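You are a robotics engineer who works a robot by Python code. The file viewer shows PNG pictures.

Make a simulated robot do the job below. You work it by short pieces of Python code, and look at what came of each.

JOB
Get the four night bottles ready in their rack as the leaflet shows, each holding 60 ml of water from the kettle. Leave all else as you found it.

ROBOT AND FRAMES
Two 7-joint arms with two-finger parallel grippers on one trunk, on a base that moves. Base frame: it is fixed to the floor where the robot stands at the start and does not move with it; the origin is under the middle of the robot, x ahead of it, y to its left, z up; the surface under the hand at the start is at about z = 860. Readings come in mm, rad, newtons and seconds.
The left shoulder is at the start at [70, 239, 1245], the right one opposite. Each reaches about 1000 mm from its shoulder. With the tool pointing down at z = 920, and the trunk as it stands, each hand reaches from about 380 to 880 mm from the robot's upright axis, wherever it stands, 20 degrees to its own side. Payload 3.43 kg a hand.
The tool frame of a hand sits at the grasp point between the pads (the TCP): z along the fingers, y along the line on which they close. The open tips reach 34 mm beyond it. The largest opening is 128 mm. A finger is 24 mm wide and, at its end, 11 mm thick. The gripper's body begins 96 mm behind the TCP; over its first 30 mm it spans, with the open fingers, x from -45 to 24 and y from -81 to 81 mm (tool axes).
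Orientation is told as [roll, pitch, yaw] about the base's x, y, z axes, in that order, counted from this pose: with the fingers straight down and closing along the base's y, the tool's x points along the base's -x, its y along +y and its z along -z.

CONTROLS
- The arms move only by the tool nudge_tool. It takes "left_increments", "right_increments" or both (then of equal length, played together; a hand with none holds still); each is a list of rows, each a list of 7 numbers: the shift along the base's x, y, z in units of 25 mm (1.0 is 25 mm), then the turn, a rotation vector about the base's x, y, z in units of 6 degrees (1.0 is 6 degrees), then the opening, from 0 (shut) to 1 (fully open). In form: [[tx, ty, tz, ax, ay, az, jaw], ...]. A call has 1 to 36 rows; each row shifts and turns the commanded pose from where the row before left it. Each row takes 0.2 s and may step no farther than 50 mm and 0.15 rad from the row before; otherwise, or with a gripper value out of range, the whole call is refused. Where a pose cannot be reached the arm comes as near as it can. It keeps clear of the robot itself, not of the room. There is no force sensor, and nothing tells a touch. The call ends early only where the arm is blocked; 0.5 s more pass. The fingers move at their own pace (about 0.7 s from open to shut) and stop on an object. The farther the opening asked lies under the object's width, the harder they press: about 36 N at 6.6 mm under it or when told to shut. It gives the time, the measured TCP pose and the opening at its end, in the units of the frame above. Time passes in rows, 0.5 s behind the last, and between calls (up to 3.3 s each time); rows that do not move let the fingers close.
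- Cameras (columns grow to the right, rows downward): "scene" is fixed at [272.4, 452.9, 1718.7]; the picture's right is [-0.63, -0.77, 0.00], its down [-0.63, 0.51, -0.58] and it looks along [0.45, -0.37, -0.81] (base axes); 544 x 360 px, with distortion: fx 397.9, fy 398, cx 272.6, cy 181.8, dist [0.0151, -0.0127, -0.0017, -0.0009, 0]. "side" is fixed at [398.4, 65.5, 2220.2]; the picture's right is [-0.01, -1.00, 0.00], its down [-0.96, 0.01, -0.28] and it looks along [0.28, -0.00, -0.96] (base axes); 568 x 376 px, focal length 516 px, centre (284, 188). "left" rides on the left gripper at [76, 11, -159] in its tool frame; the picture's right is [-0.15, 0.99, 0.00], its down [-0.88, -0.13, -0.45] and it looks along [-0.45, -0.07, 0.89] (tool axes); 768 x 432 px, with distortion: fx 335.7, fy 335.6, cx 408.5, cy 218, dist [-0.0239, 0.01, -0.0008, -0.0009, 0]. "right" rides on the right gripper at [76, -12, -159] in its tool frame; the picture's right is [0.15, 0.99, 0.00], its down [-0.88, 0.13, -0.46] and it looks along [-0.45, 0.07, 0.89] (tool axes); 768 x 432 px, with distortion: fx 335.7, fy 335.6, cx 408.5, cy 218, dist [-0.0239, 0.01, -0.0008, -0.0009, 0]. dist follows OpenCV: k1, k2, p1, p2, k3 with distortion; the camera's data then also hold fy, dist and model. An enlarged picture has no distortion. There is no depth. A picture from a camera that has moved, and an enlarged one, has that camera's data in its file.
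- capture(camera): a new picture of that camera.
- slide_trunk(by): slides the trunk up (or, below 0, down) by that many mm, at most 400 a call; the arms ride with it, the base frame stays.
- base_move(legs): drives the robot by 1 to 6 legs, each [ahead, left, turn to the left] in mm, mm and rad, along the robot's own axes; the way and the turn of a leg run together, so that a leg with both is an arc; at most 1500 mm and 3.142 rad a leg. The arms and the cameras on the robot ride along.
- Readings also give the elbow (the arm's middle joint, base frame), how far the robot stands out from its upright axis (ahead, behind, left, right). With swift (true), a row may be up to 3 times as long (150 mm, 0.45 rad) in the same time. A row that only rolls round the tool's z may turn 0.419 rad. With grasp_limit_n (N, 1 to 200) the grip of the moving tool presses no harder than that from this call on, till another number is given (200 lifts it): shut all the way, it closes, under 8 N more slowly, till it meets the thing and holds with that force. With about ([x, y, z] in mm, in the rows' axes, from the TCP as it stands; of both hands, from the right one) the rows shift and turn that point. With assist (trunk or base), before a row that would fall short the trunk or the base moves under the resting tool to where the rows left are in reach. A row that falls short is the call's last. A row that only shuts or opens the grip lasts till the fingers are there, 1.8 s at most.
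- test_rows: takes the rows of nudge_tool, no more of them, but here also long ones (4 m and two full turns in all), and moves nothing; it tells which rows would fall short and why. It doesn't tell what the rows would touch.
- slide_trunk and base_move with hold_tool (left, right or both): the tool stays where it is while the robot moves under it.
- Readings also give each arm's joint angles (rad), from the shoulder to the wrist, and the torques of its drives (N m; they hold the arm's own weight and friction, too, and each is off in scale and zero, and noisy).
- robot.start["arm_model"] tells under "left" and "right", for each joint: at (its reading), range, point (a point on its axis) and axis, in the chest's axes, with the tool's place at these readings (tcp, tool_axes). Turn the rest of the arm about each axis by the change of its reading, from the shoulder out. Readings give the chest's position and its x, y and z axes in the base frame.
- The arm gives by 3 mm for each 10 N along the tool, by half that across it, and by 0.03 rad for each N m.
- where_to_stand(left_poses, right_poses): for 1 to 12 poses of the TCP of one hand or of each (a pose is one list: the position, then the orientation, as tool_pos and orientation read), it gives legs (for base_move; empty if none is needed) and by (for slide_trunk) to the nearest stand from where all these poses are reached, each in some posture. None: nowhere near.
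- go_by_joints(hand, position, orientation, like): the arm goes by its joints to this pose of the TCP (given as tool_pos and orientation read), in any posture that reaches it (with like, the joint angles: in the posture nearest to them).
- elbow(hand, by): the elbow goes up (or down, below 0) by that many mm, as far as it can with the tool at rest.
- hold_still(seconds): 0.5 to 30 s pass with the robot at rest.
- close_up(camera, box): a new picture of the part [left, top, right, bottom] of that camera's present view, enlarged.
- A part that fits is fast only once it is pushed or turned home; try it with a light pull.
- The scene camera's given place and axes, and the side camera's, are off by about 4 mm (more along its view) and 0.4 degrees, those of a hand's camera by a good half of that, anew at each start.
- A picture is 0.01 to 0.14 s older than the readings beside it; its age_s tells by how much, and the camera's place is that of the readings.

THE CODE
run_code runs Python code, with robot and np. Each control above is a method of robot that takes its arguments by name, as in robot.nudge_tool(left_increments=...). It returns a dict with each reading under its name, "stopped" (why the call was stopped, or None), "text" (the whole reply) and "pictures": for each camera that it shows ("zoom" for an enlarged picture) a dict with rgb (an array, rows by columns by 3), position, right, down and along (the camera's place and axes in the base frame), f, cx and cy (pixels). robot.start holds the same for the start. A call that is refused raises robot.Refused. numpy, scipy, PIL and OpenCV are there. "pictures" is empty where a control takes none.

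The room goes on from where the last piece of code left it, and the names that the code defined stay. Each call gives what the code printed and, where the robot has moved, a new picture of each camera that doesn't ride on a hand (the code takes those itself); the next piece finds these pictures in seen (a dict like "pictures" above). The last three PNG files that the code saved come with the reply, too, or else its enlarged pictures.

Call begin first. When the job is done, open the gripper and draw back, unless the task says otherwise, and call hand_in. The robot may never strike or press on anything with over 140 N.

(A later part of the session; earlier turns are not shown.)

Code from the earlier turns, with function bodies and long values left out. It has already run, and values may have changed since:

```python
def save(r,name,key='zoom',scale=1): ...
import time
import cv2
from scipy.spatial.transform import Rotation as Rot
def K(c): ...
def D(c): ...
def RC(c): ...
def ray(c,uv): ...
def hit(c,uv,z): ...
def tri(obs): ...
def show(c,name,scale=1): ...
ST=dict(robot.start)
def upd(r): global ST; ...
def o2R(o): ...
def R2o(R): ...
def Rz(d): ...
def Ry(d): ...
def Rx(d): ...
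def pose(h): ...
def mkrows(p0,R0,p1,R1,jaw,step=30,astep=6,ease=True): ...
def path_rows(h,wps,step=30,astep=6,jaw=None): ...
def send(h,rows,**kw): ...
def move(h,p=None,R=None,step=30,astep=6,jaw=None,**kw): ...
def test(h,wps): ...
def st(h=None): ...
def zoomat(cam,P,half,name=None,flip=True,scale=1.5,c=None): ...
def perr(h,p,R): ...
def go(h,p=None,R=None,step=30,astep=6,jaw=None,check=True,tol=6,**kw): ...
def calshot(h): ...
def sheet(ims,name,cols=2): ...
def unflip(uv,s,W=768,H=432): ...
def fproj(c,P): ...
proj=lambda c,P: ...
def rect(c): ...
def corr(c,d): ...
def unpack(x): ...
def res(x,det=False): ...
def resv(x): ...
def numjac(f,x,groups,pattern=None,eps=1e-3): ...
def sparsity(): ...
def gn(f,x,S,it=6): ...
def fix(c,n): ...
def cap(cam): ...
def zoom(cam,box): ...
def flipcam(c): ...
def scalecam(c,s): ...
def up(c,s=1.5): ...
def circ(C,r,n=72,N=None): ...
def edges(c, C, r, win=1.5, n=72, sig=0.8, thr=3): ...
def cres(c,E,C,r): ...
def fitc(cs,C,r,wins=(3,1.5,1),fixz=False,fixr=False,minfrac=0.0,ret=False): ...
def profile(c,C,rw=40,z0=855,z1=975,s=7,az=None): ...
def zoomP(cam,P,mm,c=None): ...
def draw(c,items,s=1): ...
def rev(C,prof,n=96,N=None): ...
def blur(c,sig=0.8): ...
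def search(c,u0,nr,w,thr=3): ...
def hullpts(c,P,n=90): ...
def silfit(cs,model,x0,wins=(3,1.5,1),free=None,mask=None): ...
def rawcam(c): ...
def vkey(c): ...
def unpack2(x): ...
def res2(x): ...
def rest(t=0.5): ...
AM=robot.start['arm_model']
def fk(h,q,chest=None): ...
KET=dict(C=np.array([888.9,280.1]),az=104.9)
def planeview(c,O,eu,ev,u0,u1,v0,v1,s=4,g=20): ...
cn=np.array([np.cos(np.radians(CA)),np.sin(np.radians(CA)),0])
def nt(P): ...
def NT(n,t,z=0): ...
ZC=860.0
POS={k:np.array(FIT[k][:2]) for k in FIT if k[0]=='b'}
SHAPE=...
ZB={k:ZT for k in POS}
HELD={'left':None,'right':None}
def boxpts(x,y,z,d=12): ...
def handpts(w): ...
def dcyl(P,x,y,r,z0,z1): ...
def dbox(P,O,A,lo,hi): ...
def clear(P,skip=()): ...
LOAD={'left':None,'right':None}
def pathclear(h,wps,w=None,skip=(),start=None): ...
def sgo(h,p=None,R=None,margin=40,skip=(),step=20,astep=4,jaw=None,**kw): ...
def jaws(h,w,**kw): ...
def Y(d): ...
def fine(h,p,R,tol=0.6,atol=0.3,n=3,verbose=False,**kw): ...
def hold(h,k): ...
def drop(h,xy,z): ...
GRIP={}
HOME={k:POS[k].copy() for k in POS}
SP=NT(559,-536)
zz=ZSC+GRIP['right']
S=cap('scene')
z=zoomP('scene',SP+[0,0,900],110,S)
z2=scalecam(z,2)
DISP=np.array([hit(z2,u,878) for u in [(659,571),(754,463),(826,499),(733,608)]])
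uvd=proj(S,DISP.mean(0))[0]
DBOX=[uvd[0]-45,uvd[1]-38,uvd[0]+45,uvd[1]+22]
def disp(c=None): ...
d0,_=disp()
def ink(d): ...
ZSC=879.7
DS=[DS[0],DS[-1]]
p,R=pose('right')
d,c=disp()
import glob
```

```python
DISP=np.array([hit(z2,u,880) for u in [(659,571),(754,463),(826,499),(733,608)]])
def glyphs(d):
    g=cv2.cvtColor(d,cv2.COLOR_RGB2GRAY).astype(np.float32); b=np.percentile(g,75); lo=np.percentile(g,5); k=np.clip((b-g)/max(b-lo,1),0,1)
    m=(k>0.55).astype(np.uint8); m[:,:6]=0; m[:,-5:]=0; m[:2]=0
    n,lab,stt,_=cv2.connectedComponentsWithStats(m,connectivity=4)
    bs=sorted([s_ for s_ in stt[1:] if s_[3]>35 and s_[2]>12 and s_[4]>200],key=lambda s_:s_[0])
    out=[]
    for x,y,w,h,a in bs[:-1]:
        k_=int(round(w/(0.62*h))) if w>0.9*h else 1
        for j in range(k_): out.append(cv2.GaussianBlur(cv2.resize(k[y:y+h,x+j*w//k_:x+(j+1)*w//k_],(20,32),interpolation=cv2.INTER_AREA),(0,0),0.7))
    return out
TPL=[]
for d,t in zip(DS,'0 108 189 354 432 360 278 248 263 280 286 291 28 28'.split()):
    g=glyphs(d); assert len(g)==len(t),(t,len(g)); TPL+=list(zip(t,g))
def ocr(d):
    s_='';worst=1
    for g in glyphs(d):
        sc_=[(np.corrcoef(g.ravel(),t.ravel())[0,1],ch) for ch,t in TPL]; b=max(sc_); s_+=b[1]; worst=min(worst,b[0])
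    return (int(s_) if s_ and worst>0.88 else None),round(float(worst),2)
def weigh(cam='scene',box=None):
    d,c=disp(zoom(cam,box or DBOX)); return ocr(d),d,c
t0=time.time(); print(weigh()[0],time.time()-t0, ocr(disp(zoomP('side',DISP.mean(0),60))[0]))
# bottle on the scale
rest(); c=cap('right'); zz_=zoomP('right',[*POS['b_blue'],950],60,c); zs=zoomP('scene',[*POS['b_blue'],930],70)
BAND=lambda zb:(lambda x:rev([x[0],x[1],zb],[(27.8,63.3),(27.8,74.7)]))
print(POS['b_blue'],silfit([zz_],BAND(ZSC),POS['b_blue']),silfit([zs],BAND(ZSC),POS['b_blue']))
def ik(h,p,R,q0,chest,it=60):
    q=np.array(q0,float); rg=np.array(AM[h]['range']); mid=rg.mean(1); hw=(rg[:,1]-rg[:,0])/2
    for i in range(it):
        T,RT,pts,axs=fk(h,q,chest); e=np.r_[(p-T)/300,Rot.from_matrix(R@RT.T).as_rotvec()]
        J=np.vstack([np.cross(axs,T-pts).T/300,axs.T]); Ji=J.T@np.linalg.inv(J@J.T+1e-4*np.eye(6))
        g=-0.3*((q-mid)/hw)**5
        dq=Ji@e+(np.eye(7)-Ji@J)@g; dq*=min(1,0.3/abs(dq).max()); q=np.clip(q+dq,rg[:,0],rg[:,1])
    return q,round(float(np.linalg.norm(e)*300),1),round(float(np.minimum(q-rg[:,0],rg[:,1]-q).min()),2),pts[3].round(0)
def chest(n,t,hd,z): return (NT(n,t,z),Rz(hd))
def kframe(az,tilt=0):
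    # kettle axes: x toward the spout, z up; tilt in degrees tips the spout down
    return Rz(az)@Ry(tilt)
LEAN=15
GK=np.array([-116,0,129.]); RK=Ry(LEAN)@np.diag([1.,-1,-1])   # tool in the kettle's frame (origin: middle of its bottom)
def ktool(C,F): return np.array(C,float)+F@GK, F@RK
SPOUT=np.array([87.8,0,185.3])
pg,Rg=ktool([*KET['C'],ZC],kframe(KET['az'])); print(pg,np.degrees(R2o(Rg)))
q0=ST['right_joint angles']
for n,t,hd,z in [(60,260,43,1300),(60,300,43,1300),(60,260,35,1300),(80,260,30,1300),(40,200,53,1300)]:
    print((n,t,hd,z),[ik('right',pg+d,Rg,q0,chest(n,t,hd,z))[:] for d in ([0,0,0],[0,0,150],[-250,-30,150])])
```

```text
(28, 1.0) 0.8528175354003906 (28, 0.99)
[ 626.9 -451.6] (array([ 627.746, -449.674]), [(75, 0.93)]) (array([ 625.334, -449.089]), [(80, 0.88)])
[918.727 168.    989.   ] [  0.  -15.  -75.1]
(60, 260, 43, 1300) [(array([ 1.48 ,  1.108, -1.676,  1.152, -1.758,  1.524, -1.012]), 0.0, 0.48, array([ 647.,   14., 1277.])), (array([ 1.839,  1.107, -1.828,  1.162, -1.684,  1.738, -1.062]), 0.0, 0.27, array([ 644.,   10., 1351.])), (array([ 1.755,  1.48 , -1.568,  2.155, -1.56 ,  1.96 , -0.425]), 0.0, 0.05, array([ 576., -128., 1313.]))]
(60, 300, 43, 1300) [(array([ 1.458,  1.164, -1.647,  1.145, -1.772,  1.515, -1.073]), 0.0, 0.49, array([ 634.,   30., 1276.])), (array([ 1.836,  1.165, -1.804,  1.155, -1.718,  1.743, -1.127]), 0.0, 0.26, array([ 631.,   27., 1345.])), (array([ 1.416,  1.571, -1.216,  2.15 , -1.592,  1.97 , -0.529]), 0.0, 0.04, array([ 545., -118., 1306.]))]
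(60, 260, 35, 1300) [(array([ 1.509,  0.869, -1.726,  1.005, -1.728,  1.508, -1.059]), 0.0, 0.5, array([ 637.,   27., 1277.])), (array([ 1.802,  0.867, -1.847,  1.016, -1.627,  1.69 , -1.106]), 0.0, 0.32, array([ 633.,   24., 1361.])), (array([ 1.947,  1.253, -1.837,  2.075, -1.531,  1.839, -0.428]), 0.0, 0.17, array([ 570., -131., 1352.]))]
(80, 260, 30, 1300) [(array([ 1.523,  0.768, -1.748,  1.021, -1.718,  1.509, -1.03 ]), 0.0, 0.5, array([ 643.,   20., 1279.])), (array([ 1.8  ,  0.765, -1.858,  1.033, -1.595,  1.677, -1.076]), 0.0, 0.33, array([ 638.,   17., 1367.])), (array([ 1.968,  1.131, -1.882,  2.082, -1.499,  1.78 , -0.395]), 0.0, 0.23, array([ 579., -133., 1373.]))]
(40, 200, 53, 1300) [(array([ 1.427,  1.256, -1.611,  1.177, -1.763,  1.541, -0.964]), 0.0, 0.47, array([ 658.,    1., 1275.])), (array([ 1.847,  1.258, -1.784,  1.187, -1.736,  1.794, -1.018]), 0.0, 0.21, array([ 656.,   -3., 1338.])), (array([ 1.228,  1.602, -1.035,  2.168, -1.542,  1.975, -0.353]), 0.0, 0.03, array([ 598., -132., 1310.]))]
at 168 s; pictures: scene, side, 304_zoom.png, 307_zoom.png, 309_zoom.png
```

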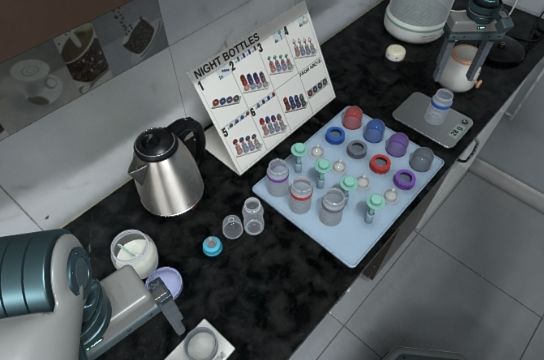

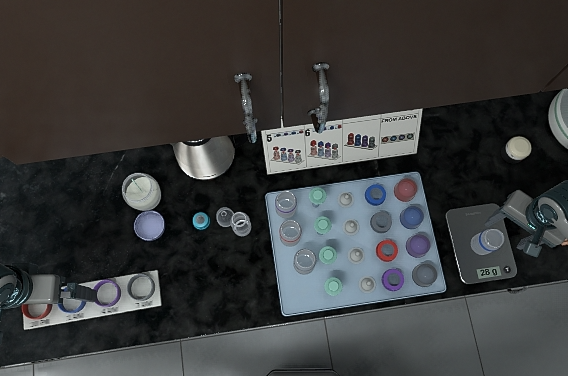

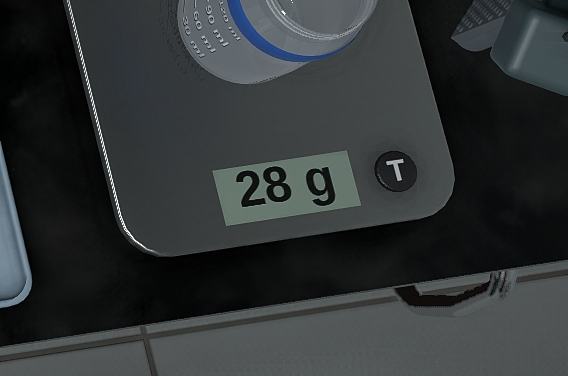

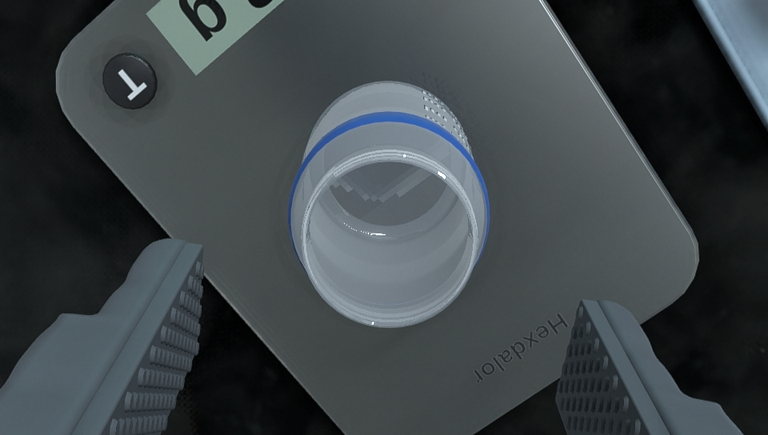

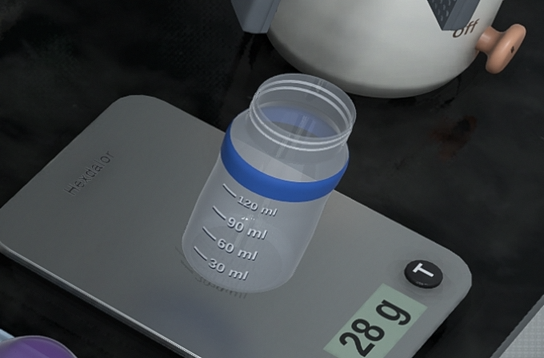

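```python
POS['b_blue']=np.array([627.7,-449.7])
def pourpose(tip,az,tilt):
    F=kframe(az,tilt); return ktool(np.array(tip,float)-F@SPOUT,F)
tip=np.r_[POS['b_blue'],995]+8*cn
for stand in [(20,-330,8,1350),(-20,-330,8,1350),(20,-330,8,1450),(0,-280,0,1400)]:
  for az in (188,165):
    print(stand,az); q=ST['right_joint angles']
    for tilt,dz in [(0,150),(30,90),(50,20),(65,0),(80,0),(90,0)]:
        p,R=pourpose(tip+[0,0,dz],az,tilt); o=ik('right',p,R,q,chest(*stand)); q=o[0]; print('  ',tilt,p.round(0),o)
print('left')
for stand in [(20,-330,8,1350),(0,-280,0,1400)]:
    for P,ya in [([*POS['b_blue'],962],-38),([*POS['b_purple'],948],0),([*POS['b_purple'],1090],0),([*HOME['b_blue'],948],-38)]:
        print(stand,ik('left',np.array(P),Y(ya),ST['left_joint angles'],chest(*stand)))
```

```text
(20, -330, 8, 1350) 188
   0 [ 837. -420. 1089.] (array([ 1.595,  0.547, -1.713,  1.417, -1.735,  1.283, -2.233]), 0.0, 0.72, array([ 570., -694., 1356.]))
   30 [ 838. -420. 1138.] (array([ 1.586,  0.697, -1.722,  1.833, -2.364,  1.169, -1.788]), 0.0, 0.5, array([ 545., -753., 1351.]))
   50 [ 808. -424. 1135.] (array([ 1.403,  0.768, -1.692,  2.057, -2.862,  1.275, -1.541]), 31.3, 0.0, array([ 525., -780., 1292.]))
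   65 [ 771. -429. 1156.] (array([ 1.631,  0.717, -2.135,  2.251, -2.862,  1.513, -1.145]), 160.9, 0.0, array([ 539., -765., 1354.]))
   80 [ 726. -436. 1186.] (array([ 1.966,  0.188, -2.566,  2.332, -2.862,  1.936, -0.354]), 94.8, 0.0, array([ 571., -560., 1490.]))
   90 [ 691. -441. 1199.] (array([ 1.941, -0.024, -2.566,  2.415, -2.862,  2.007, -0.109]), 187.6, 0.0, array([ 565., -469., 1481.]))
(20, -330, 8, 1350) 165
   0 [ 832. -501. 1089.] (array([ 1.604,  0.658, -1.726,  1.472, -1.78 ,  1.356, -1.888]), 0.0, 0.65, array([ 552., -738., 1358.]))
   30 [ 833. -502. 1138.] (array([ 1.667,  0.717, -1.838,  1.846, -2.355,  1.384, -1.455]), 0.0, 0.51, array([ 539., -761., 1376.]))
   50 [ 804. -494. 1135.] (array([ 1.692,  0.656, -2.083,  2.04 , -2.771,  1.568, -1.093]), 0.0, 0.09, array([ 550., -741., 1379.]))
   65 [ 768. -484. 1156.] (array([ 1.839,  0.45 , -2.438,  2.149, -2.862,  1.803, -0.716]), 5.2, 0.0, array([ 571., -666., 1432.]))
   80 [ 723. -472. 1186.] (array([ 1.901,  0.173, -2.566,  2.233, -2.79 ,  2.007, -0.363]), 73.1, 0.0, array([ 579., -552., 1464.]))
   90 [ 690. -463. 1199.] (array([ 1.935, -0.14 , -2.566,  2.299, -2.483,  2.007,  0.031]), 187.2, 0.0, array([ 553., -421., 1477.]))
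(-20, -330, 8, 1350) 188
   0 [ 837. -420. 1089.] (array([ 1.582,  0.47 , -1.7  ,  1.222, -1.702,  1.272, -2.356]), 0.0, 0.65, array([ 540., -668., 1352.]))
   30 [ 838. -420. 1138.] (array([ 1.599,  0.644, -1.742,  1.684, -2.32 ,  1.09 , -1.854]), 0.0, 0.54, array([ 515., -738., 1356.]))
   50 [ 808. -424. 1135.] (array([ 1.411,  0.729, -1.68 ,  1.925, -2.862,  1.185, -1.574]), 20.8, 0.0, array([ 494., -771., 1293.]))
   65 [ 771. -429. 1156.] (array([ 1.598,  0.709, -2.065,  2.125, -2.862,  1.402, -1.179]), 153.4, 0.0, array([ 501., -766., 1345.]))
   80 [ 726. -436. 1186.] (array([ 1.943,  0.267, -2.566,  2.223, -2.862,  1.816, -0.456]), 105.0, 0.0, array([ 533., -599., 1478.]))
   90 [ 691. -441. 1199.] (array([ 1.968,  0.023, -2.566,  2.29 , -2.862,  2.007, -0.144]), 154.9, 0.0, array([ 525., -495., 1492.]))
(-20, -330, 8, 1350) 165
   0 [ 832. -501. 1089.] (array([ 1.594,  0.58 , -1.718,  1.285, -1.752,  1.336, -1.998]), 0.0, 0.67, array([ 526., -713., 1355.]))
   30 [ 833. -502. 1138.] (array([ 1.661,  0.665, -1.836,  1.699, -2.331,  1.315, -1.523]), 0.0, 0.53, array([ 510., -747., 1375.]))
   50 [ 804. -494. 1135.] (array([ 1.678,  0.628, -2.057,  1.908, -2.759,  1.479, -1.144]), 0.0, 0.1, array([ 516., -735., 1375.]))
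   65 [ 768. -484. 1156.] (array([ 1.815,  0.462, -2.39 ,  2.028, -2.862,  1.705, -0.789]), 10.9, 0.0, array([ 532., -675., 1423.]))
   80 [ 723. -472. 1186.] (array([ 1.889,  0.221, -2.566,  2.115, -2.852,  2.   , -0.465]), 39.3, 0.0, array([ 540., -578., 1458.]))
   90 [ 690. -463. 1199.] (array([ 1.89 ,  0.038, -2.566,  2.167, -2.739,  2.007, -0.257]), 136.6, 0.0, array([ 536., -500., 1460.]))
(20, -330, 8, 1450) 188
   0 [ 837. -420. 1089.] (array([ 1.444,  0.522, -1.729,  1.355, -1.844,  1.168, -2.225]), 0.0, 0.78, array([ 570., -684., 1397.]))
   30 [ 838. -420. 1138.] (array([ 1.393,  0.675, -1.715,  1.767, -2.554,  1.101, -1.736]), 0.0, 0.31, array([ 543., -745., 1384.]))
   50 [ 808. -424. 1135.] (array([ 1.305,  0.72 , -1.831,  1.964, -2.862,  1.227, -1.378]), 103.9, 0.0, array([ 526., -764., 1353.]))
   65 [ 771. -429. 1156.] (array([ 1.708,  0.394, -2.566,  2.099, -2.862,  1.613, -0.625]), 147.2, 0.0, array([ 583., -644., 1479.]))
   80 [ 726. -436. 1186.] (array([ 1.777,  0.046, -2.566,  2.184, -2.862,  1.998, -0.163]), 148.0, 0.0, array([ 585., -496., 1513.]))
   90 [ 691. -441. 1199.] (array([ 1.724, -0.099, -2.566,  2.258, -2.862,  2.007, -0.019]), 240.3, 0.0, array([ 575., -435., 1490.]))
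(20, -330, 8, 1450) 165
   0 [ 832. -501. 1089.] (array([ 1.435,  0.634, -1.716,  1.411, -1.9  ,  1.248, -1.875]), 0.0, 0.76, array([ 553., -729., 1397.]))
   30 [ 833. -502. 1138.] (array([ 1.489,  0.692, -1.858,  1.781, -2.524,  1.316, -1.378]), 0.0, 0.34, array([ 544., -752., 1413.]))
   50 [ 804. -494. 1135.] (array([ 1.565,  0.58 , -2.209,  1.923, -2.862,  1.522, -0.934]), 13.4, 0.0, array([ 563., -713., 1430.]))
   65 [ 768. -484. 1156.] (array([ 1.683,  0.331, -2.566,  2.002, -2.862,  1.798, -0.53 ]), 18.5, 0.0, array([ 589., -618., 1471.]))
   80 [ 723. -472. 1186.] (array([ 1.674,  0.141, -2.566,  2.066, -2.862,  2.007, -0.316]), 96.5, 0.0, array([ 593., -536., 1468.]))
   90 [ 690. -463. 1199.] (array([ 1.689, -0.134, -2.566,  2.123, -2.555,  2.007,  0.023]), 219.3, 0.0, array([ 572., -421., 1474.]))
(0, -280, 0, 1400) 188
   0 [ 837. -420. 1089.] (array([ 1.508,  0.356, -1.706,  1.126, -1.72 ,  1.199, -2.464]), 0.0, 0.54, array([ 516., -637., 1371.]))
   30 [ 838. -420. 1138.] (array([ 1.516,  0.552, -1.75 ,  1.609, -2.374,  0.978, -1.906]), 0.0, 0.49, array([ 485., -716., 1375.]))
   50 [ 808. -424. 1135.] (array([ 1.229,  0.654, -1.551,  1.839, -2.862,  1.064, -1.697]), 53.6, 0.0, array([ 444., -753., 1281.]))
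   65 [ 771. -429. 1156.] (array([ 1.131,  0.719, -1.562,  2.067, -2.862,  1.216, -1.544]), 203.7, 0.0, array([ 416., -776., 1255.]))
   80 [ 726. -436. 1186.] (array([ 1.475,  0.693, -2.159,  2.338, -2.862,  1.631, -1.168]), 331.9, 0.0, array([ 446., -774., 1346.]))
   90 [ 691. -441. 1199.] (array([ 1.884, -0.103, -2.566,  2.205, -2.862,  2.007, -0.029]), 190.0, 0.0, array([ 516., -457., 1507.]))
(0, -280, 0, 1400) 165
   0 [ 832. -501. 1089.] (array([ 1.513,  0.459, -1.715,  1.174, -1.779,  1.258, -2.107]), 0.0, 0.75, array([ 502., -679., 1374.]))
   30 [ 833. -502. 1138.] (array([ 1.57 ,  0.572, -1.836,  1.62 , -2.403,  1.204, -1.563]), 0.0, 0.46, array([ 482., -724., 1393.]))
   50 [ 804. -494. 1135.] (array([ 1.585,  0.547, -2.066,  1.821, -2.862,  1.368, -1.141]), 1.5, 0.0, array([ 486., -717., 1391.]))
   65 [ 768. -484. 1156.] (array([ 1.757,  0.344, -2.477,  1.942, -2.862,  1.617, -0.695]), 43.0, 0.0, array([ 512., -644., 1452.]))
   80 [ 723. -472. 1186.] (array([ 1.804,  0.124, -2.566,  2.027, -2.862,  1.943, -0.402]), 54.7, 0.0, array([ 526., -554., 1474.]))
   90 [ 690. -463. 1199.] (array([ 1.779,  0.003, -2.566,  2.068, -2.862,  2.007, -0.279]), 129.2, 0.0, array([ 529., -502., 1464.]))
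left
(20, -330, 8, 1350) (array([ 1.315, -0.192, -1.658,  1.23 ,  1.35 , -1.453,  0.644]), 0.0, 0.21, array([ 510., -136., 1245.]))
(20, -330, 8, 1350) (array([ 1.282,  0.594, -1.505,  1.194,  1.386, -1.396,  0.468]), 0.0, 0.61, array([ 423.,  181., 1248.]))
(20, -330, 8, 1350) (array([ 1.555,  0.642, -1.619,  1.3  ,  1.577, -1.513,  0.519]), 0.0, 0.49, array([ 425.,  199., 1345.]))
(20, -330, 8, 1350) (array([ 1.182,  0.974, -1.565,  2.076,  1.227, -1.404,  0.328]), 0.0, 0.44, array([ 297.,  288., 1251.]))
(0, -280, 0, 1400) (array([ 1.216, -0.17 , -1.604,  1.057,  1.255, -1.426,  0.592]), 0.0, 0.23, array([ 495., -144., 1257.]))
(0, -280, 0, 1400) (array([ 1.173,  0.665, -1.449,  1.19 ,  1.329, -1.342,  0.534]), 0.0, 0.66, array([ 436.,  200., 1268.]))
(0, -280, 0, 1400) (array([ 1.451,  0.743, -1.576,  1.351,  1.507, -1.47 ,  0.611]), 0.0, 0.54, array([ 440.,  226., 1362.]))
(0, -280, 0, 1400) (array([ 1.02 ,  1.002, -1.506,  2.053,  1.121, -1.359,  0.426]), 0.0, 0.46, array([ 326.,  304., 1269.]))
at 168 s; pictures: none, as the robot has not moved
```

```python
qf=np.array([1.6,0.6,-1.7,1.4,1.4,-1.3,0.9])
for stand in [(0,-330,8,1330),(-20,-300,8,1300),(0,-280,0,1330)]:
  for az in (188,205):
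    print(stand,az); q=qf
    for tilt,dz in [(0,150),(30,90),(50,20),(65,0),(80,0),(90,0)]:
        p,R=pourpose(tip+[0,0,dz],az,tilt); o=ik('right',p,R,q,chest(*stand)); q=o[0]; print('  ',tilt,p.round(0),o)
for s_ in [(60,260,35,1330),(60,230,38,1330)]:
    print(s_,[ik('right',pg+d,Rg,qf,chest(*s_)) for d in ([0,0,0],[0,0,150],[-200,-30,150])])
```

```text
(0, -330, 8, 1330) 188
   0 [ 837. -420. 1089.] (array([ 1.531,  0.516, -1.543,  1.326,  1.345, -1.394,  0.827]), 0.0, 0.61, array([ 555., -684., 1317.]))
   30 [ 838. -420. 1138.] (array([ 1.411,  0.673, -1.411,  1.764,  0.758, -1.293,  1.149]), 0.0, 0.71, array([ 526., -747., 1280.]))
   50 [ 808. -424. 1135.] (array([ 1.096,  0.721, -1.21 ,  2.005,  0.209, -1.313,  1.241]), 0.0, 0.51, array([ 488., -771., 1185.]))
   65 [ 771. -429. 1156.] (array([ 0.772,  0.678, -0.937,  2.149, -0.175, -1.28 ,  1.133]), 0.0, 0.36, array([ 436., -766., 1094.]))
   80 [ 726. -436. 1186.] (array([ 0.476,  0.575, -0.696,  2.256, -0.506, -1.106,  1.017]), 0.0, 0.26, array([ 366., -743., 1013.]))
   90 [ 691. -441. 1199.] (array([ 0.304,  0.499, -0.584,  2.292, -0.735, -0.917,  1.027]), 0.0, 0.22, array([ 312., -724.,  972.]))
(0, -330, 8, 1330) 205
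   0 [ 820. -362. 1089.] (array([ 1.52 ,  0.455, -1.524,  1.338,  1.376, -1.37 ,  0.598]), 0.0, 0.64, array([ 561., -658., 1313.]))
   30 [ 821. -362. 1138.] (array([ 1.361,  0.645, -1.338,  1.767,  0.847, -1.167,  0.878]), 0.0, 0.75, array([ 528., -737., 1263.]))
   50 [ 793. -375. 1135.] (array([ 1.054,  0.732, -1.148,  2.002,  0.342, -1.056,  1.018]), 0.0, 0.51, array([ 480., -776., 1176.]))
   65 [ 760. -391. 1156.] (array([ 0.794,  0.757, -0.96 ,  2.141, -0.005, -0.961,  1.068]), 0.0, 0.37, array([ 429., -794., 1113.]))
   80 [ 718. -410. 1186.] (array([ 0.529,  0.74 , -0.758,  2.244, -0.334, -0.811,  1.121]), 0.0, 0.27, array([ 369., -800., 1056.]))
   90 [ 687. -425. 1199.] (array([ 0.32 ,  0.67 , -0.583,  2.277, -0.561, -0.639,  1.159]), 0.0, 0.24, array([ 314., -787., 1010.]))
(-20, -300, 8, 1300) 188
   0 [ 837. -420. 1089.] (array([ 1.572,  0.523, -1.532,  1.23 ,  1.389, -1.413,  0.718]), 0.0, 0.59, array([ 530., -659., 1303.]))
   30 [ 838. -420. 1138.] (array([ 1.456,  0.701, -1.389,  1.695,  0.833, -1.261,  1.049]), 0.0, 0.75, array([ 499., -731., 1267.]))
   50 [ 808. -424. 1135.] (array([ 1.168,  0.771, -1.207,  1.96 ,  0.302, -1.248,  1.202]), 0.0, 0.55, array([ 463., -761., 1183.]))
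   65 [ 771. -429. 1156.] (array([ 0.887,  0.763, -0.98 ,  2.118, -0.07 , -1.235,  1.177]), 0.0, 0.39, array([ 423., -766., 1108.]))
   80 [ 726. -436. 1186.] (array([ 0.595,  0.687, -0.732,  2.24 , -0.402, -1.118,  1.092]), 0.0, 0.27, array([ 368., -752., 1029.]))
   90 [ 691. -441. 1199.] (array([ 0.398,  0.597, -0.576,  2.286, -0.622, -0.947,  1.059]), 0.0, 0.23, array([ 318., -730.,  976.]))
(-20, -300, 8, 1300) 205
   0 [ 820. -362. 1089.] (array([ 1.562,  0.468, -1.513,  1.253,  1.425, -1.392,  0.496]), 0.0, 0.62, array([ 536., -637., 1300.]))
   30 [ 821. -362. 1138.] (array([ 1.409,  0.675, -1.318,  1.701,  0.939, -1.145,  0.777]), 0.0, 0.81, array([ 502., -721., 1252.]))
   50 [ 793. -375. 1135.] (array([ 1.119,  0.779, -1.136,  1.954,  0.454, -1.002,  0.957]), 0.0, 0.56, array([ 456., -765., 1171.]))
   65 [ 760. -391. 1156.] (array([ 0.871,  0.818, -0.952,  2.104,  0.107, -0.906,  1.049]), 0.0, 0.41, array([ 411., -786., 1114.]))
   80 [ 718. -410. 1186.] (array([ 0.603,  0.81 , -0.734,  2.217, -0.223, -0.775,  1.127]), 0.0, 0.3, array([ 357., -794., 1058.]))
   90 [ 687. -425. 1199.] (array([ 0.388,  0.74 , -0.544,  2.258, -0.439, -0.624,  1.156]), 0.0, 0.26, array([ 308., -782., 1008.]))
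(0, -280, 0, 1330) 188
   0 [ 837. -420. 1089.] (array([ 1.516,  0.37 , -1.509,  1.154,  1.35 , -1.383,  0.656]), 0.0, 0.62, array([ 515., -643., 1311.]))
   30 [ 838. -420. 1138.] (array([ 1.392,  0.56 , -1.37 ,  1.638,  0.788, -1.218,  0.995]), 0.0, 0.79, array([ 480., -719., 1270.]))
   50 [ 808. -424. 1135.] (array([ 1.1  ,  0.629, -1.186,  1.895,  0.254, -1.181,  1.123]), 0.0, 0.62, array([ 435., -746., 1177.]))
   65 [ 771. -429. 1156.] (array([ 0.834,  0.625, -0.98 ,  2.048, -0.109, -1.129,  1.1  ]), 0.0, 0.47, array([ 387., -747., 1101.]))
   80 [ 726. -436. 1186.] (array([ 0.584,  0.582, -0.792,  2.163, -0.438, -0.989,  1.077]), 0.0, 0.35, array([ 329., -734., 1034.]))
   90 [ 691. -441. 1199.] (array([ 0.409,  0.525, -0.669,  2.205, -0.674, -0.824,  1.104]), 0.0, 0.31, array([ 281., -715.,  991.]))
(0, -280, 0, 1330) 205
   0 [ 820. -362. 1089.] (array([ 1.508,  0.32 , -1.496,  1.183,  1.388, -1.365,  0.433]), 0.0, 0.64, array([ 521., -622., 1308.]))
   30 [ 821. -362. 1138.] (array([ 1.351,  0.535, -1.308,  1.644,  0.906, -1.107,  0.712]), 0.0, 0.87, array([ 482., -710., 1256.]))
   50 [ 793. -375. 1135.] (array([ 1.065,  0.637, -1.131,  1.888,  0.437, -0.944,  0.863]), 0.0, 0.63, array([ 428., -749., 1168.]))
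   65 [ 760. -391. 1156.] (array([ 0.83 ,  0.677, -0.959,  2.031,  0.111, -0.817,  0.938]), 0.0, 0.48, array([ 377., -766., 1108.]))
   80 [ 718. -410. 1186.] (array([ 0.582,  0.672, -0.759,  2.137, -0.198, -0.648,  1.013]), 0.0, 0.38, array([ 317., -767., 1052.]))
   90 [ 687. -425. 1199.] (array([ 0.387,  0.61 , -0.585,  2.172, -0.399, -0.474,  1.049]), 0.0, 0.34, array([ 267., -749., 1006.]))
(60, 260, 35, 1330) [(array([ 1.362,  0.858, -1.509,  0.976,  1.277, -1.541,  2.062]), 0.0, 0.47, array([ 634.,   29., 1270.])), (array([ 1.695,  0.883, -1.715,  1.03 ,  1.43 , -1.696,  2.048]), 0.0, 0.31, array([ 635.,   21., 1363.])), (array([ 1.814,  1.228, -1.78 ,  1.921,  1.519, -1.79 ,  2.591]), 0.0, 0.22, array([ 580., -118., 1366.]))]
(60, 230, 38, 1330) [(array([ 1.36 ,  0.902, -1.515,  1.031,  1.289, -1.549,  2.124]), 0.0, 0.46, array([ 647.,   13., 1272.])), (array([ 1.706,  0.926, -1.727,  1.082,  1.44 , -1.706,  2.108]), 0.0, 0.3, array([ 648.,    5., 1364.])), (array([ 1.818,  1.247, -1.78 ,  1.948,  1.532, -1.802,  2.653]), 0.0, 0.21, array([ 600., -125., 1364.]))]
at 168 s; pictures: none, as the robot has not moved
```

```python
sgo('right',[600,-450,1150],None,margin=30)
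sgo('right',[400,-480,1200],Y(-38)); st('right')
q0=np.array(ST['right_joint angles']); p,R=pose('right')
q1=q0.copy(); q1[4]+=np.pi; q1[5]*=-1; q1[6]+=np.pi
print(q1)
for t in np.linspace(0,1,7):
    T,RT,_,_=fk('right',q0+(q1-q0)*t); print(T.round(0),round(np.linalg.norm(T-p)),sorted(clear(T+handpts(76)@RT.T).items(),key=lambda a:a[1])[:2])
```

```text
right [ 399.8 -478.5 1200.4] [  0.2   0.1 -37.8] w 76.6 elb [119.9, -667.2, 1363.9] q [1.831, 1.52, -1.573, 2.199, -1.407, 1.766, -1.785]
[ 1.831  1.52  -1.573  2.199  1.735 -1.766  1.357]
[ 395. -480. 1200.] 5 [('b_blue', np.float64(254.57197793947154)), ('cupboard', np.float64(278.2822998366845))]
[ 421. -317. 1269.] 177 [('cupboard', np.float64(272.9904221661489)), ('k_grey', np.float64(326.22767953287735))]
[ 479. -263. 1411.] 312 [('cupboard', np.float64(185.1319211779482)), ('b_blue', np.float64(422.1960609286425))]
[ 571. -333. 1484.] 362 [('cupboard', np.float64(103.5031089697737)), ('b_blue', np.float64(431.0897630826832))]
[ 624. -437. 1411.] 311 [('cupboard', np.float64(78.26929137082462)), ('b_blue', np.float64(386.1103489215487))]
[ 561. -484. 1270.] 175 [('cupboard', np.float64(240.8625930437962)), ('b_blue', np.float64(263.4675500251586))]
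[ 395. -480. 1200.] 5 [('b_blue', np.float64(254.7875794448811)), ('cupboard', np.float64(278.3777197724208))]
at 173 s; pictures: scene, side
```

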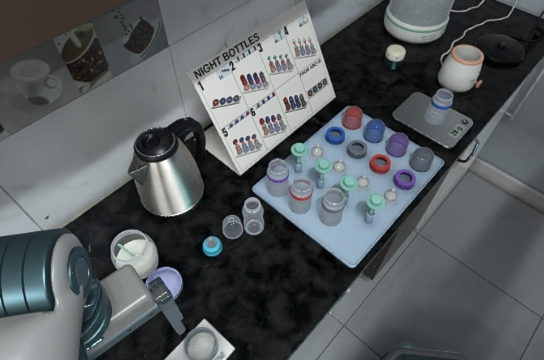

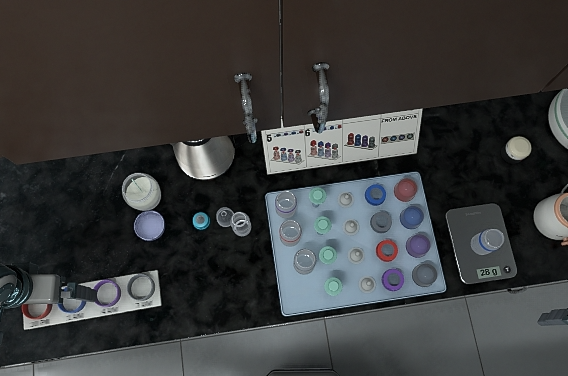

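```python
upd(robot.slide_trunk(by=-120)); st(); print(ST['chest position'])
q0=np.array(ST['right_joint angles'])
def gj(h,q):
    T,RT,_,_=fk(h,q); r=upd(robot.go_by_joints(hand=h,position=[float(x) for x in T],orientation=[float(x) for x in R2o(RT)],like=[float(x) for x in q])); st(h); return r
for t in (0.33,0.67,1.0):
    gj('right',q0+(q1-q0)*t)
```

```text
left [ 478.4  519.6 1082.8] [0.  0.1 0.3] w 128.1 elb [165.4, 654.4, 1276.1] q [2.101, 1.391, -1.937, 1.915, 1.709, -1.684, 0.522]
right [ 399.1 -478.5 1081.1] [  0.1   0.1 -37.8] w 76.6 elb [124.0, -664.3, 1246.1] q [1.806, 1.522, -1.548, 2.201, -1.407, 1.768, -1.784]
[2.8, -1.1, 1232.5]
right [ 476.  -264.1 1291.3] [ -66.4   73.2 -178.2] w 76.6 elb [118.7, -664.6, 1244.1] q [1.658, 1.534, -1.389, 2.204, -0.375, 0.613, -0.738]
right [ 624.9 -440.5 1292.2] [-79.4 -49.8  92.2] w 76.6 elb [117.6, -665.6, 1238.2] q [1.527, 1.531, -1.248, 2.204, 0.733, -0.609, 0.284]
right [ 395.1 -482.2 1083.8] [  0.3  -0.2 -37.9] w 76.6 elb [116.9, -664.3, 1243.7] q [1.438, 1.536, -1.173, 2.211, 1.723, -1.777, 1.353]
at 183 s; pictures: scene, side
```

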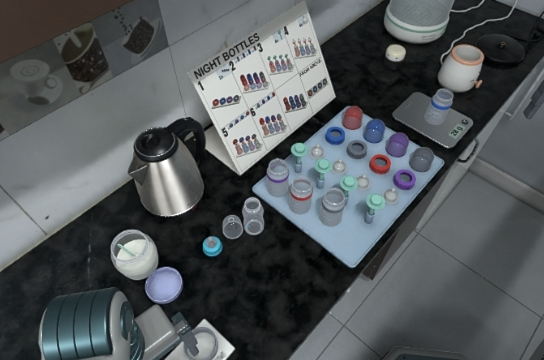

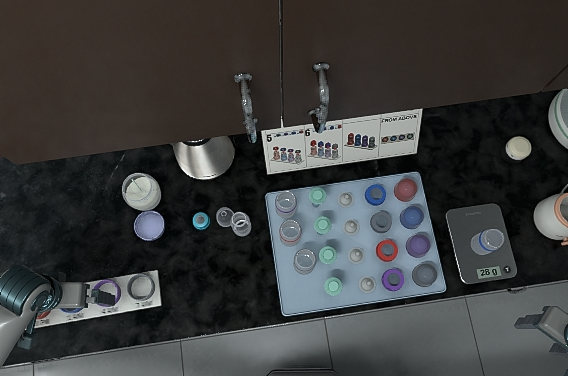

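```python
upd(robot.slide_trunk(by=98))
p,R=pose('right'); sgo('right',[400,-440,1130],Y(-60))
def base(): return np.array(ST['robot x, y, heading'])
def driveclear(legs):
    x,y,hd=base(); out={}
    cur=(np.array([x,y,0.]),hd)
    loc={}
    for h in('left','right'):
        p,R=pose(h); HP=handpts(ST[h+'_grip_width']); HP=HP if LOAD[h] is None else np.vstack([HP,LOAD[h]])
        pts=fk(h,ST[h+'_joint angles'])[2]; arm=np.vstack([np.linspace(pts[3],pts[5],6)+d for d in 60*np.vstack([np.eye(3),-np.eye(3)])])
        loc[h]=(np.vstack([p+HP@R.T,arm])-cur[0])@Rz(np.degrees(hd))
    for a,l,t in legs:
        o,hd=cur
        for s_ in np.linspace(0,1,int(max(np.hypot(a,l)/25,abs(t)/0.04))+2):
            o2=o+Rz(np.degrees(hd))@np.array([a,l,0])*s_; R=Rz(np.degrees(hd+t*s_))
            for h in loc:
                for k,v in clear(o2+loc[h]@R.T).items(): out[h+':'+k]=min(out.get(h+':'+k,1e9),v)
        cur=(o2,hd+t)
    return [(k,round(float(v))) for k,v in sorted(out.items(),key=lambda a:a[1])[:4]]
def drive(n,t,hd,turn_first=False,margin=40):
    x,y,h0=base(); d=NT(n,t)-[x,y,0]; dt=np.radians(hd)-h0
    if abs(dt)<0.012: dt=0
    v=Rz(-np.degrees(h0+(dt if turn_first else 0)))@d
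    legs=[[float(v[0]),float(v[1]),0.]]
    if dt: legs=[[0.,0.,float(dt)]]+legs if turn_first else legs+[[0.,0.,float(dt)]]
    c=driveclear(legs)
    if c[0][1]<margin: raise RuntimeError(f'drive clearance {c}')
    r=upd(robot.base_move(legs=legs)); b=base(); print('base n,t',nt(b).round(1),'hd',round(np.degrees(b[2]),2),'clear',c[:2]); return r
r=drive(60,260,35); rest(); st(); print(r['text'][:300])
c=cap('right')
def overlay_all():
    its=[]
    for k in POS:
        if k in HELD.values(): continue
        pr={'b':[(27.8,63.3),(27.8,74.7),(22.5,97)],'v':[(22,87),(13,96)],'t':[(22,1),(5,38)],'c':[(16.9,19.3),(26.3,19.3)],'k':[(28.5,1)]}[k[0]]
        its.append(rev([*POS[k],ZB[k]],pr,30))
    return its
show(draw(up(c,1.5),overlay_all()),'a.png')
```

```text
Traceback (most recent call last):
  File "code44", line 30, in <module>
    r=drive(60,260,35); rest(); st(); print(r['text'][:300])
  File "code44", line 28, in drive
    if c[0][1]<margin: raise RuntimeError(f'drive clearance {c}')
                       ^^^^^^^^^^^^^^^^^^^^^^^^^^^^^^^^^^^^^^^^^^
RuntimeError: drive clearance [('left:cupboard', 37), ('right:cupboard', 84), ('right:sbottle', 126), ('right:v3', 133)]
at 186 s; pictures: scene, side
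```

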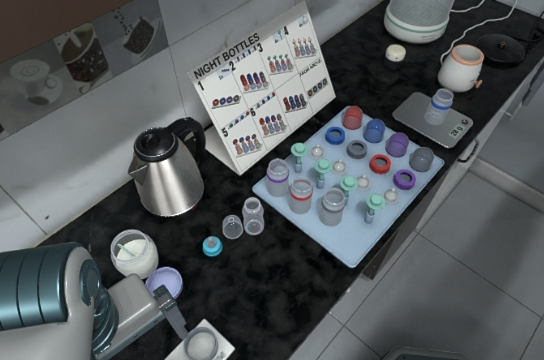

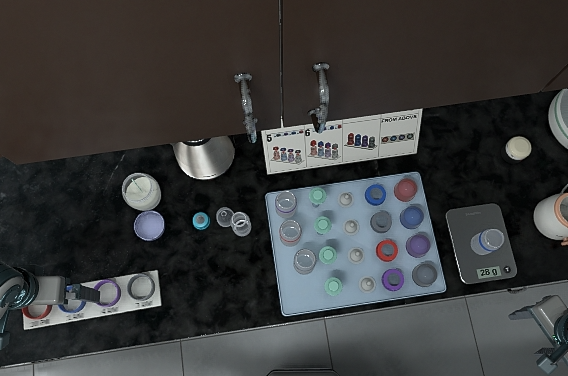

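```python
sgo('left',[400,450,1130],Y(0))
r=drive(60,260,35); rest(); st(); print(r['text'][:300])
c=cap('right')
def overlay_all():
    its=[]
    for k in POS:
        if k in HELD.values(): continue
        pr={'b':[(27.8,63.3),(27.8,74.7),(22.5,97)],'v':[(22,87),(13,96)],'t':[(22,1),(5,38)],'c':[(16.9,19.3),(26.3,19.3)],'k':[(28.5,1)]}[k[0]]
        its.append(rev([*POS[k],ZB[k]],pr,30))
    return its
show(draw(up(c,2),overlay_all()),'a.png')
```

```text
base n,t [ 57.3 259. ] hd 34.38 clear [('right:cupboard', 84), ('right:sbottle', 126)]
left [  99.2  860.4 1132.3] [ 0.2 -0.1 34. ] w 128.1 elb [-241.2, 886.1, 1355.5] q [2.009, 1.485, -1.932, 2.271, 1.642, -1.606, 0.777]
right [ 599.6  121.  1130.3] [  0.    0.2 -25.7] w 76.6 elb [513.8, -203.5, 1326.0] q [1.281, 1.468, -1.157, 2.285, 1.634, -1.684, 1.861]
clock: 191.9
left_tool_pos: [99.0, 860.2, 1132.5]
left_orientation: [0.003, -0.002, 0.593]
left_grip_width: 128.1
left_joint angles: [2.009, 1.485, -1.932, 2.271, 1.642, -1.604, 0.777]
left_joint torques: [6.66, -12.21, 5.2, 0.57, -0.13, -0.2, 0.18]
left_elbow: [-237.1, 887.9, 1354.8]
right_tool_pos
at 192 s; pictures: scene, side, a.png
```

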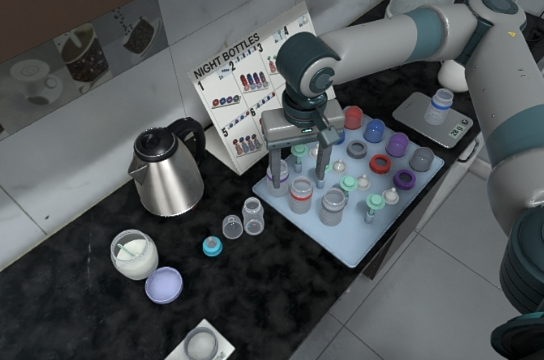

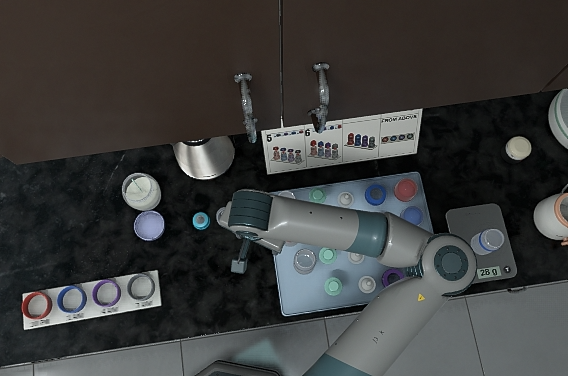

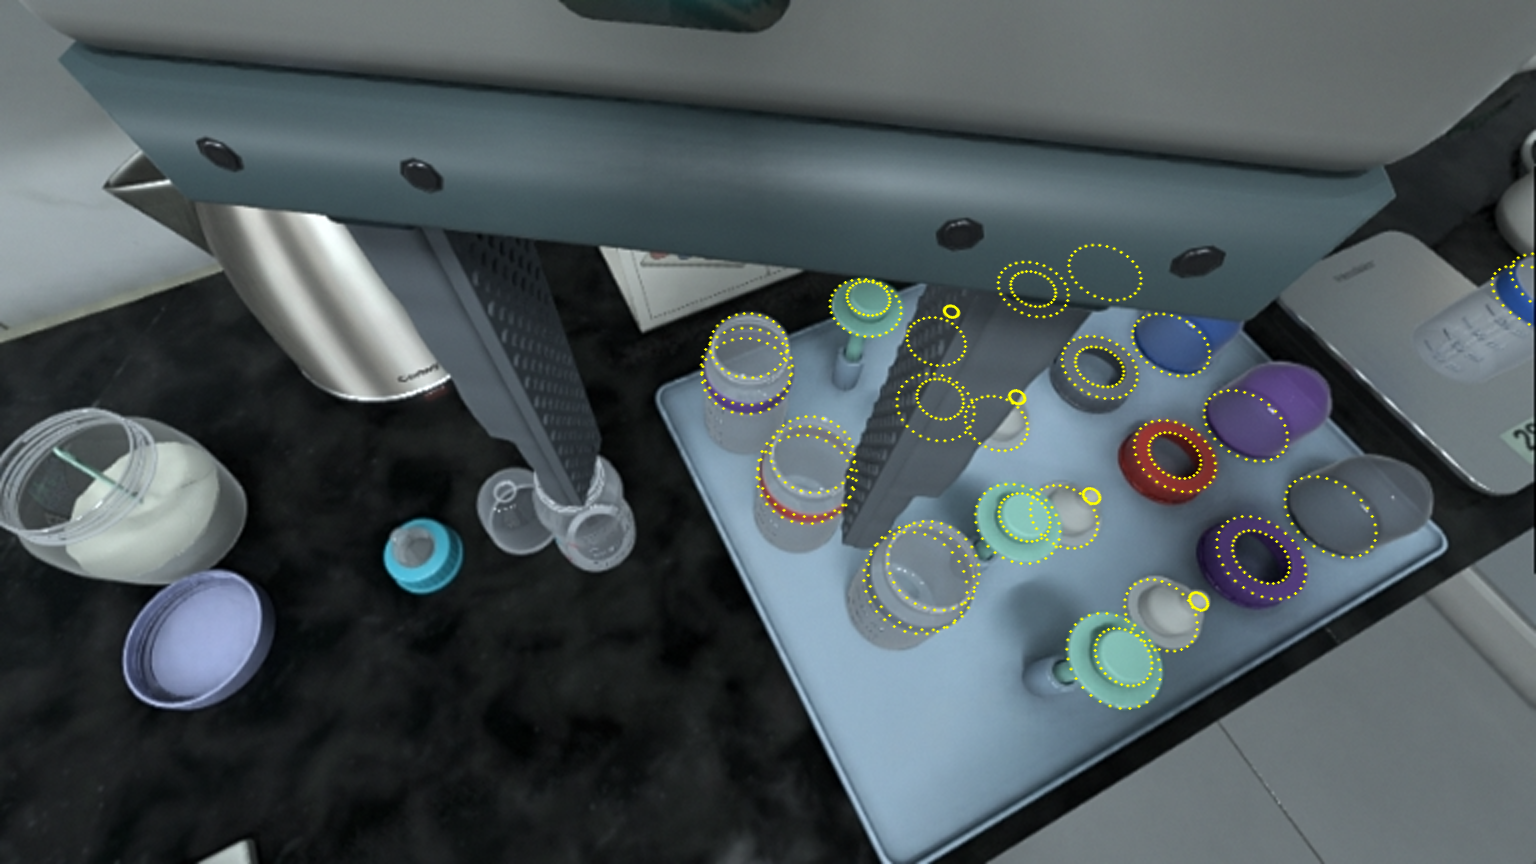

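```python
pg,Rg=ktool([*KET['C'],ZC],kframe(KET['az'])); upv=-Rg[:,2]
print(pathclear('right',[(pg,Rg)],60,start=(pg+upv*170,Rg)))
sgo('right',[660,160,1160],Rg,jaw=60/128.2,step=15,astep=3)
pre=pg+upv*175; print(pre)
sgo('right',[790,190,1160],Rg,step=10); 
sgo('right',pre,Rg,step=8,margin=35); rest(); st('right'); print(ST['chest position'])
c=cap('right'); F=kframe(KET['az']); KCw=np.r_[KET['C'],ZC]
cl=np.array([[-45,0,208],[-60,0,208],[-75,0,206],[-92,0,200],[-112,0,188],[-128,0,165],[-133,0,140]])
show(draw(up(c,1.5),[KCw+cl@F.T,circ([*KET['C'],1069.6],42.2)]),'a.png')
z=zoomP('right',KCw+F@[-90,0,195],70,c); KH=up(z,1.5); show(draw(KH,[KCw+cl@F.T,circ([*KET['C'],1069.6],42.2)]),'b.png')
```

```text
[('handle', 6.5), ('kettle', 15.0), ('leaflet', 19.4), ('wall', 37.5)]
[ 907.081  211.771 1158.037]
right [ 908.7  212.1 1157.8] [  0.2 -15.2 -75.1] w 59.6 elb [639.2, 41.7, 1362.9] q [1.662, 0.812, -1.593, 1.044, 1.374, -1.775, 2.108]
[24.7, 265.6, 1335.3]
at 205 s; pictures: scene, side, a.png, b.png
```

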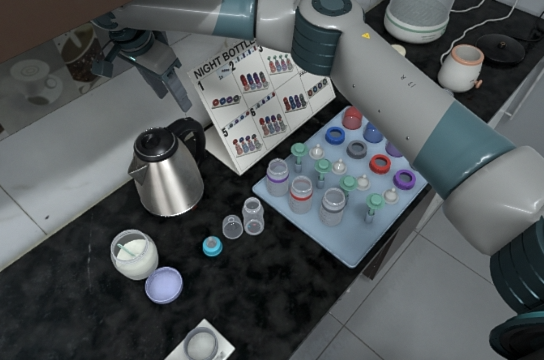

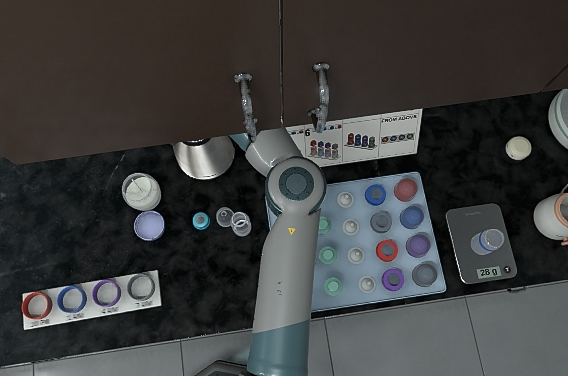

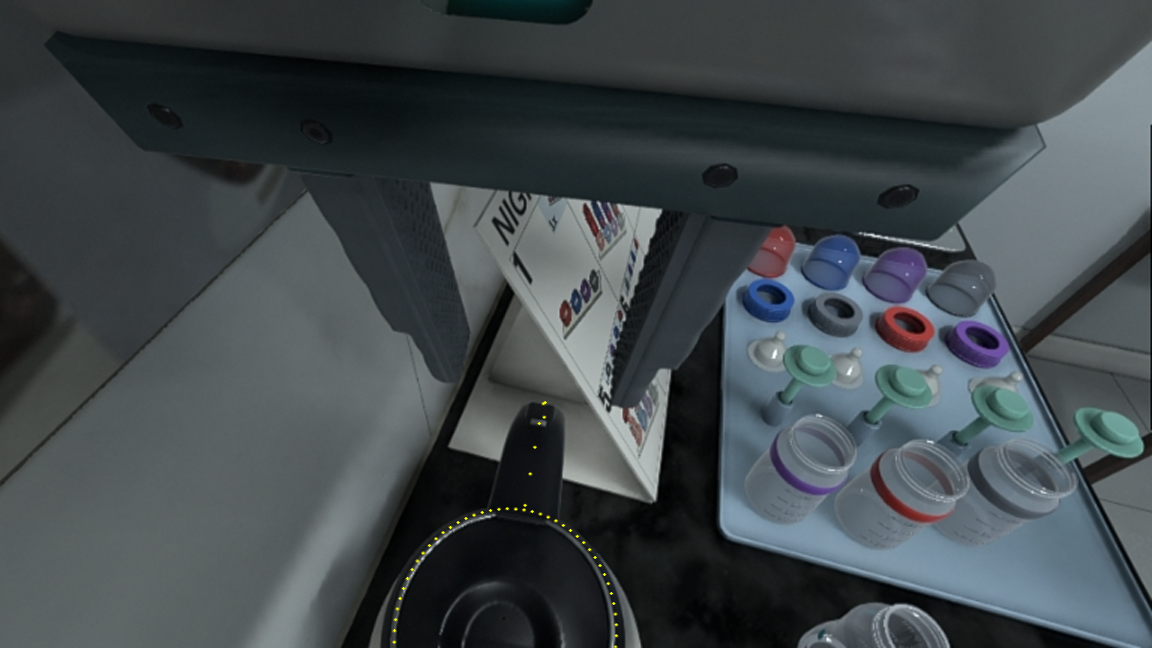

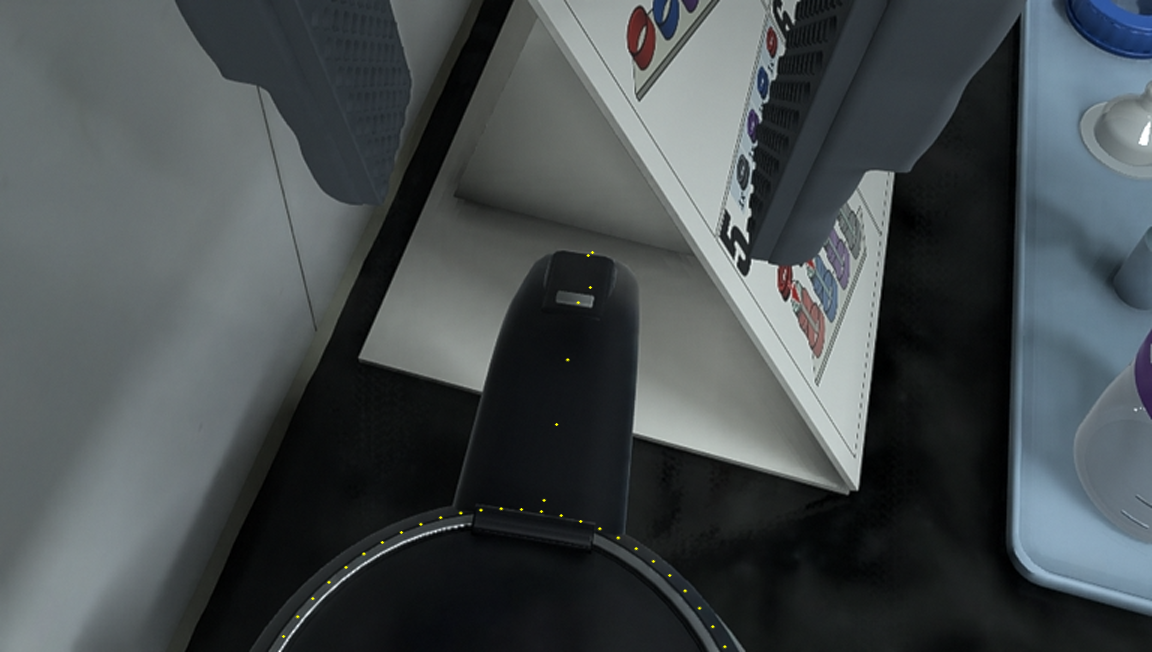

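```python
F=kframe(KET['az'])
for (a,b,z_) in [((455,503),(626,525),1058),((482,390),(634,410),1056),((506,318),(638,330),1046)]:
    A=(hit(KH,a,z_)-KCw)@F; B=(hit(KH,b,z_)-KCw)@F; print(A.round(1),B.round(1),abs(A[1]-B[1]).round(1))
sgo('right',pg+upv*70,Rg,step=8,margin=10); print(fine('right',pg+upv*70,Rg,tol=1.2,atol=0.5))
sgo('right',pg,Rg,step=6,margin=4); print(fine('right',pg,Rg,tol=1.2,atol=0.5))
rest(); TQ0=np.array(ST['right_joint torques']); st('right')
KA=cap('right'); show(up(KA),'a.png')
zs=zoomP('scene',KCw+F@[-60,0,160],130); show(zs,'b.png',2)
```

```text
[-45.7 -17.2 198. ] [-46.7  15.9 198. ] 33.0
[-70.6 -16.8 196. ] [-71.3  14.8 196. ] 31.7
[-93.6 -16.1 186. ] [-95.5  13.8 186. ] 29.9
(array([-0.531, -0.291,  0.015]), array([ 0.041, -0.333,  0.046]))
(array([-0.673,  0.9  ,  1.6  ]), array([-0.46 , -0.007,  0.157]))
right [919.3 167.5 987.3] [  0.1 -14.4 -75.2] w 59.6 elb [631.2, 25.4, 1287.4] q [1.417, 0.848, -1.634, 0.981, 1.358, -1.484, 2.079]
at 214 s; pictures: scene, side, a.png, b.png
```

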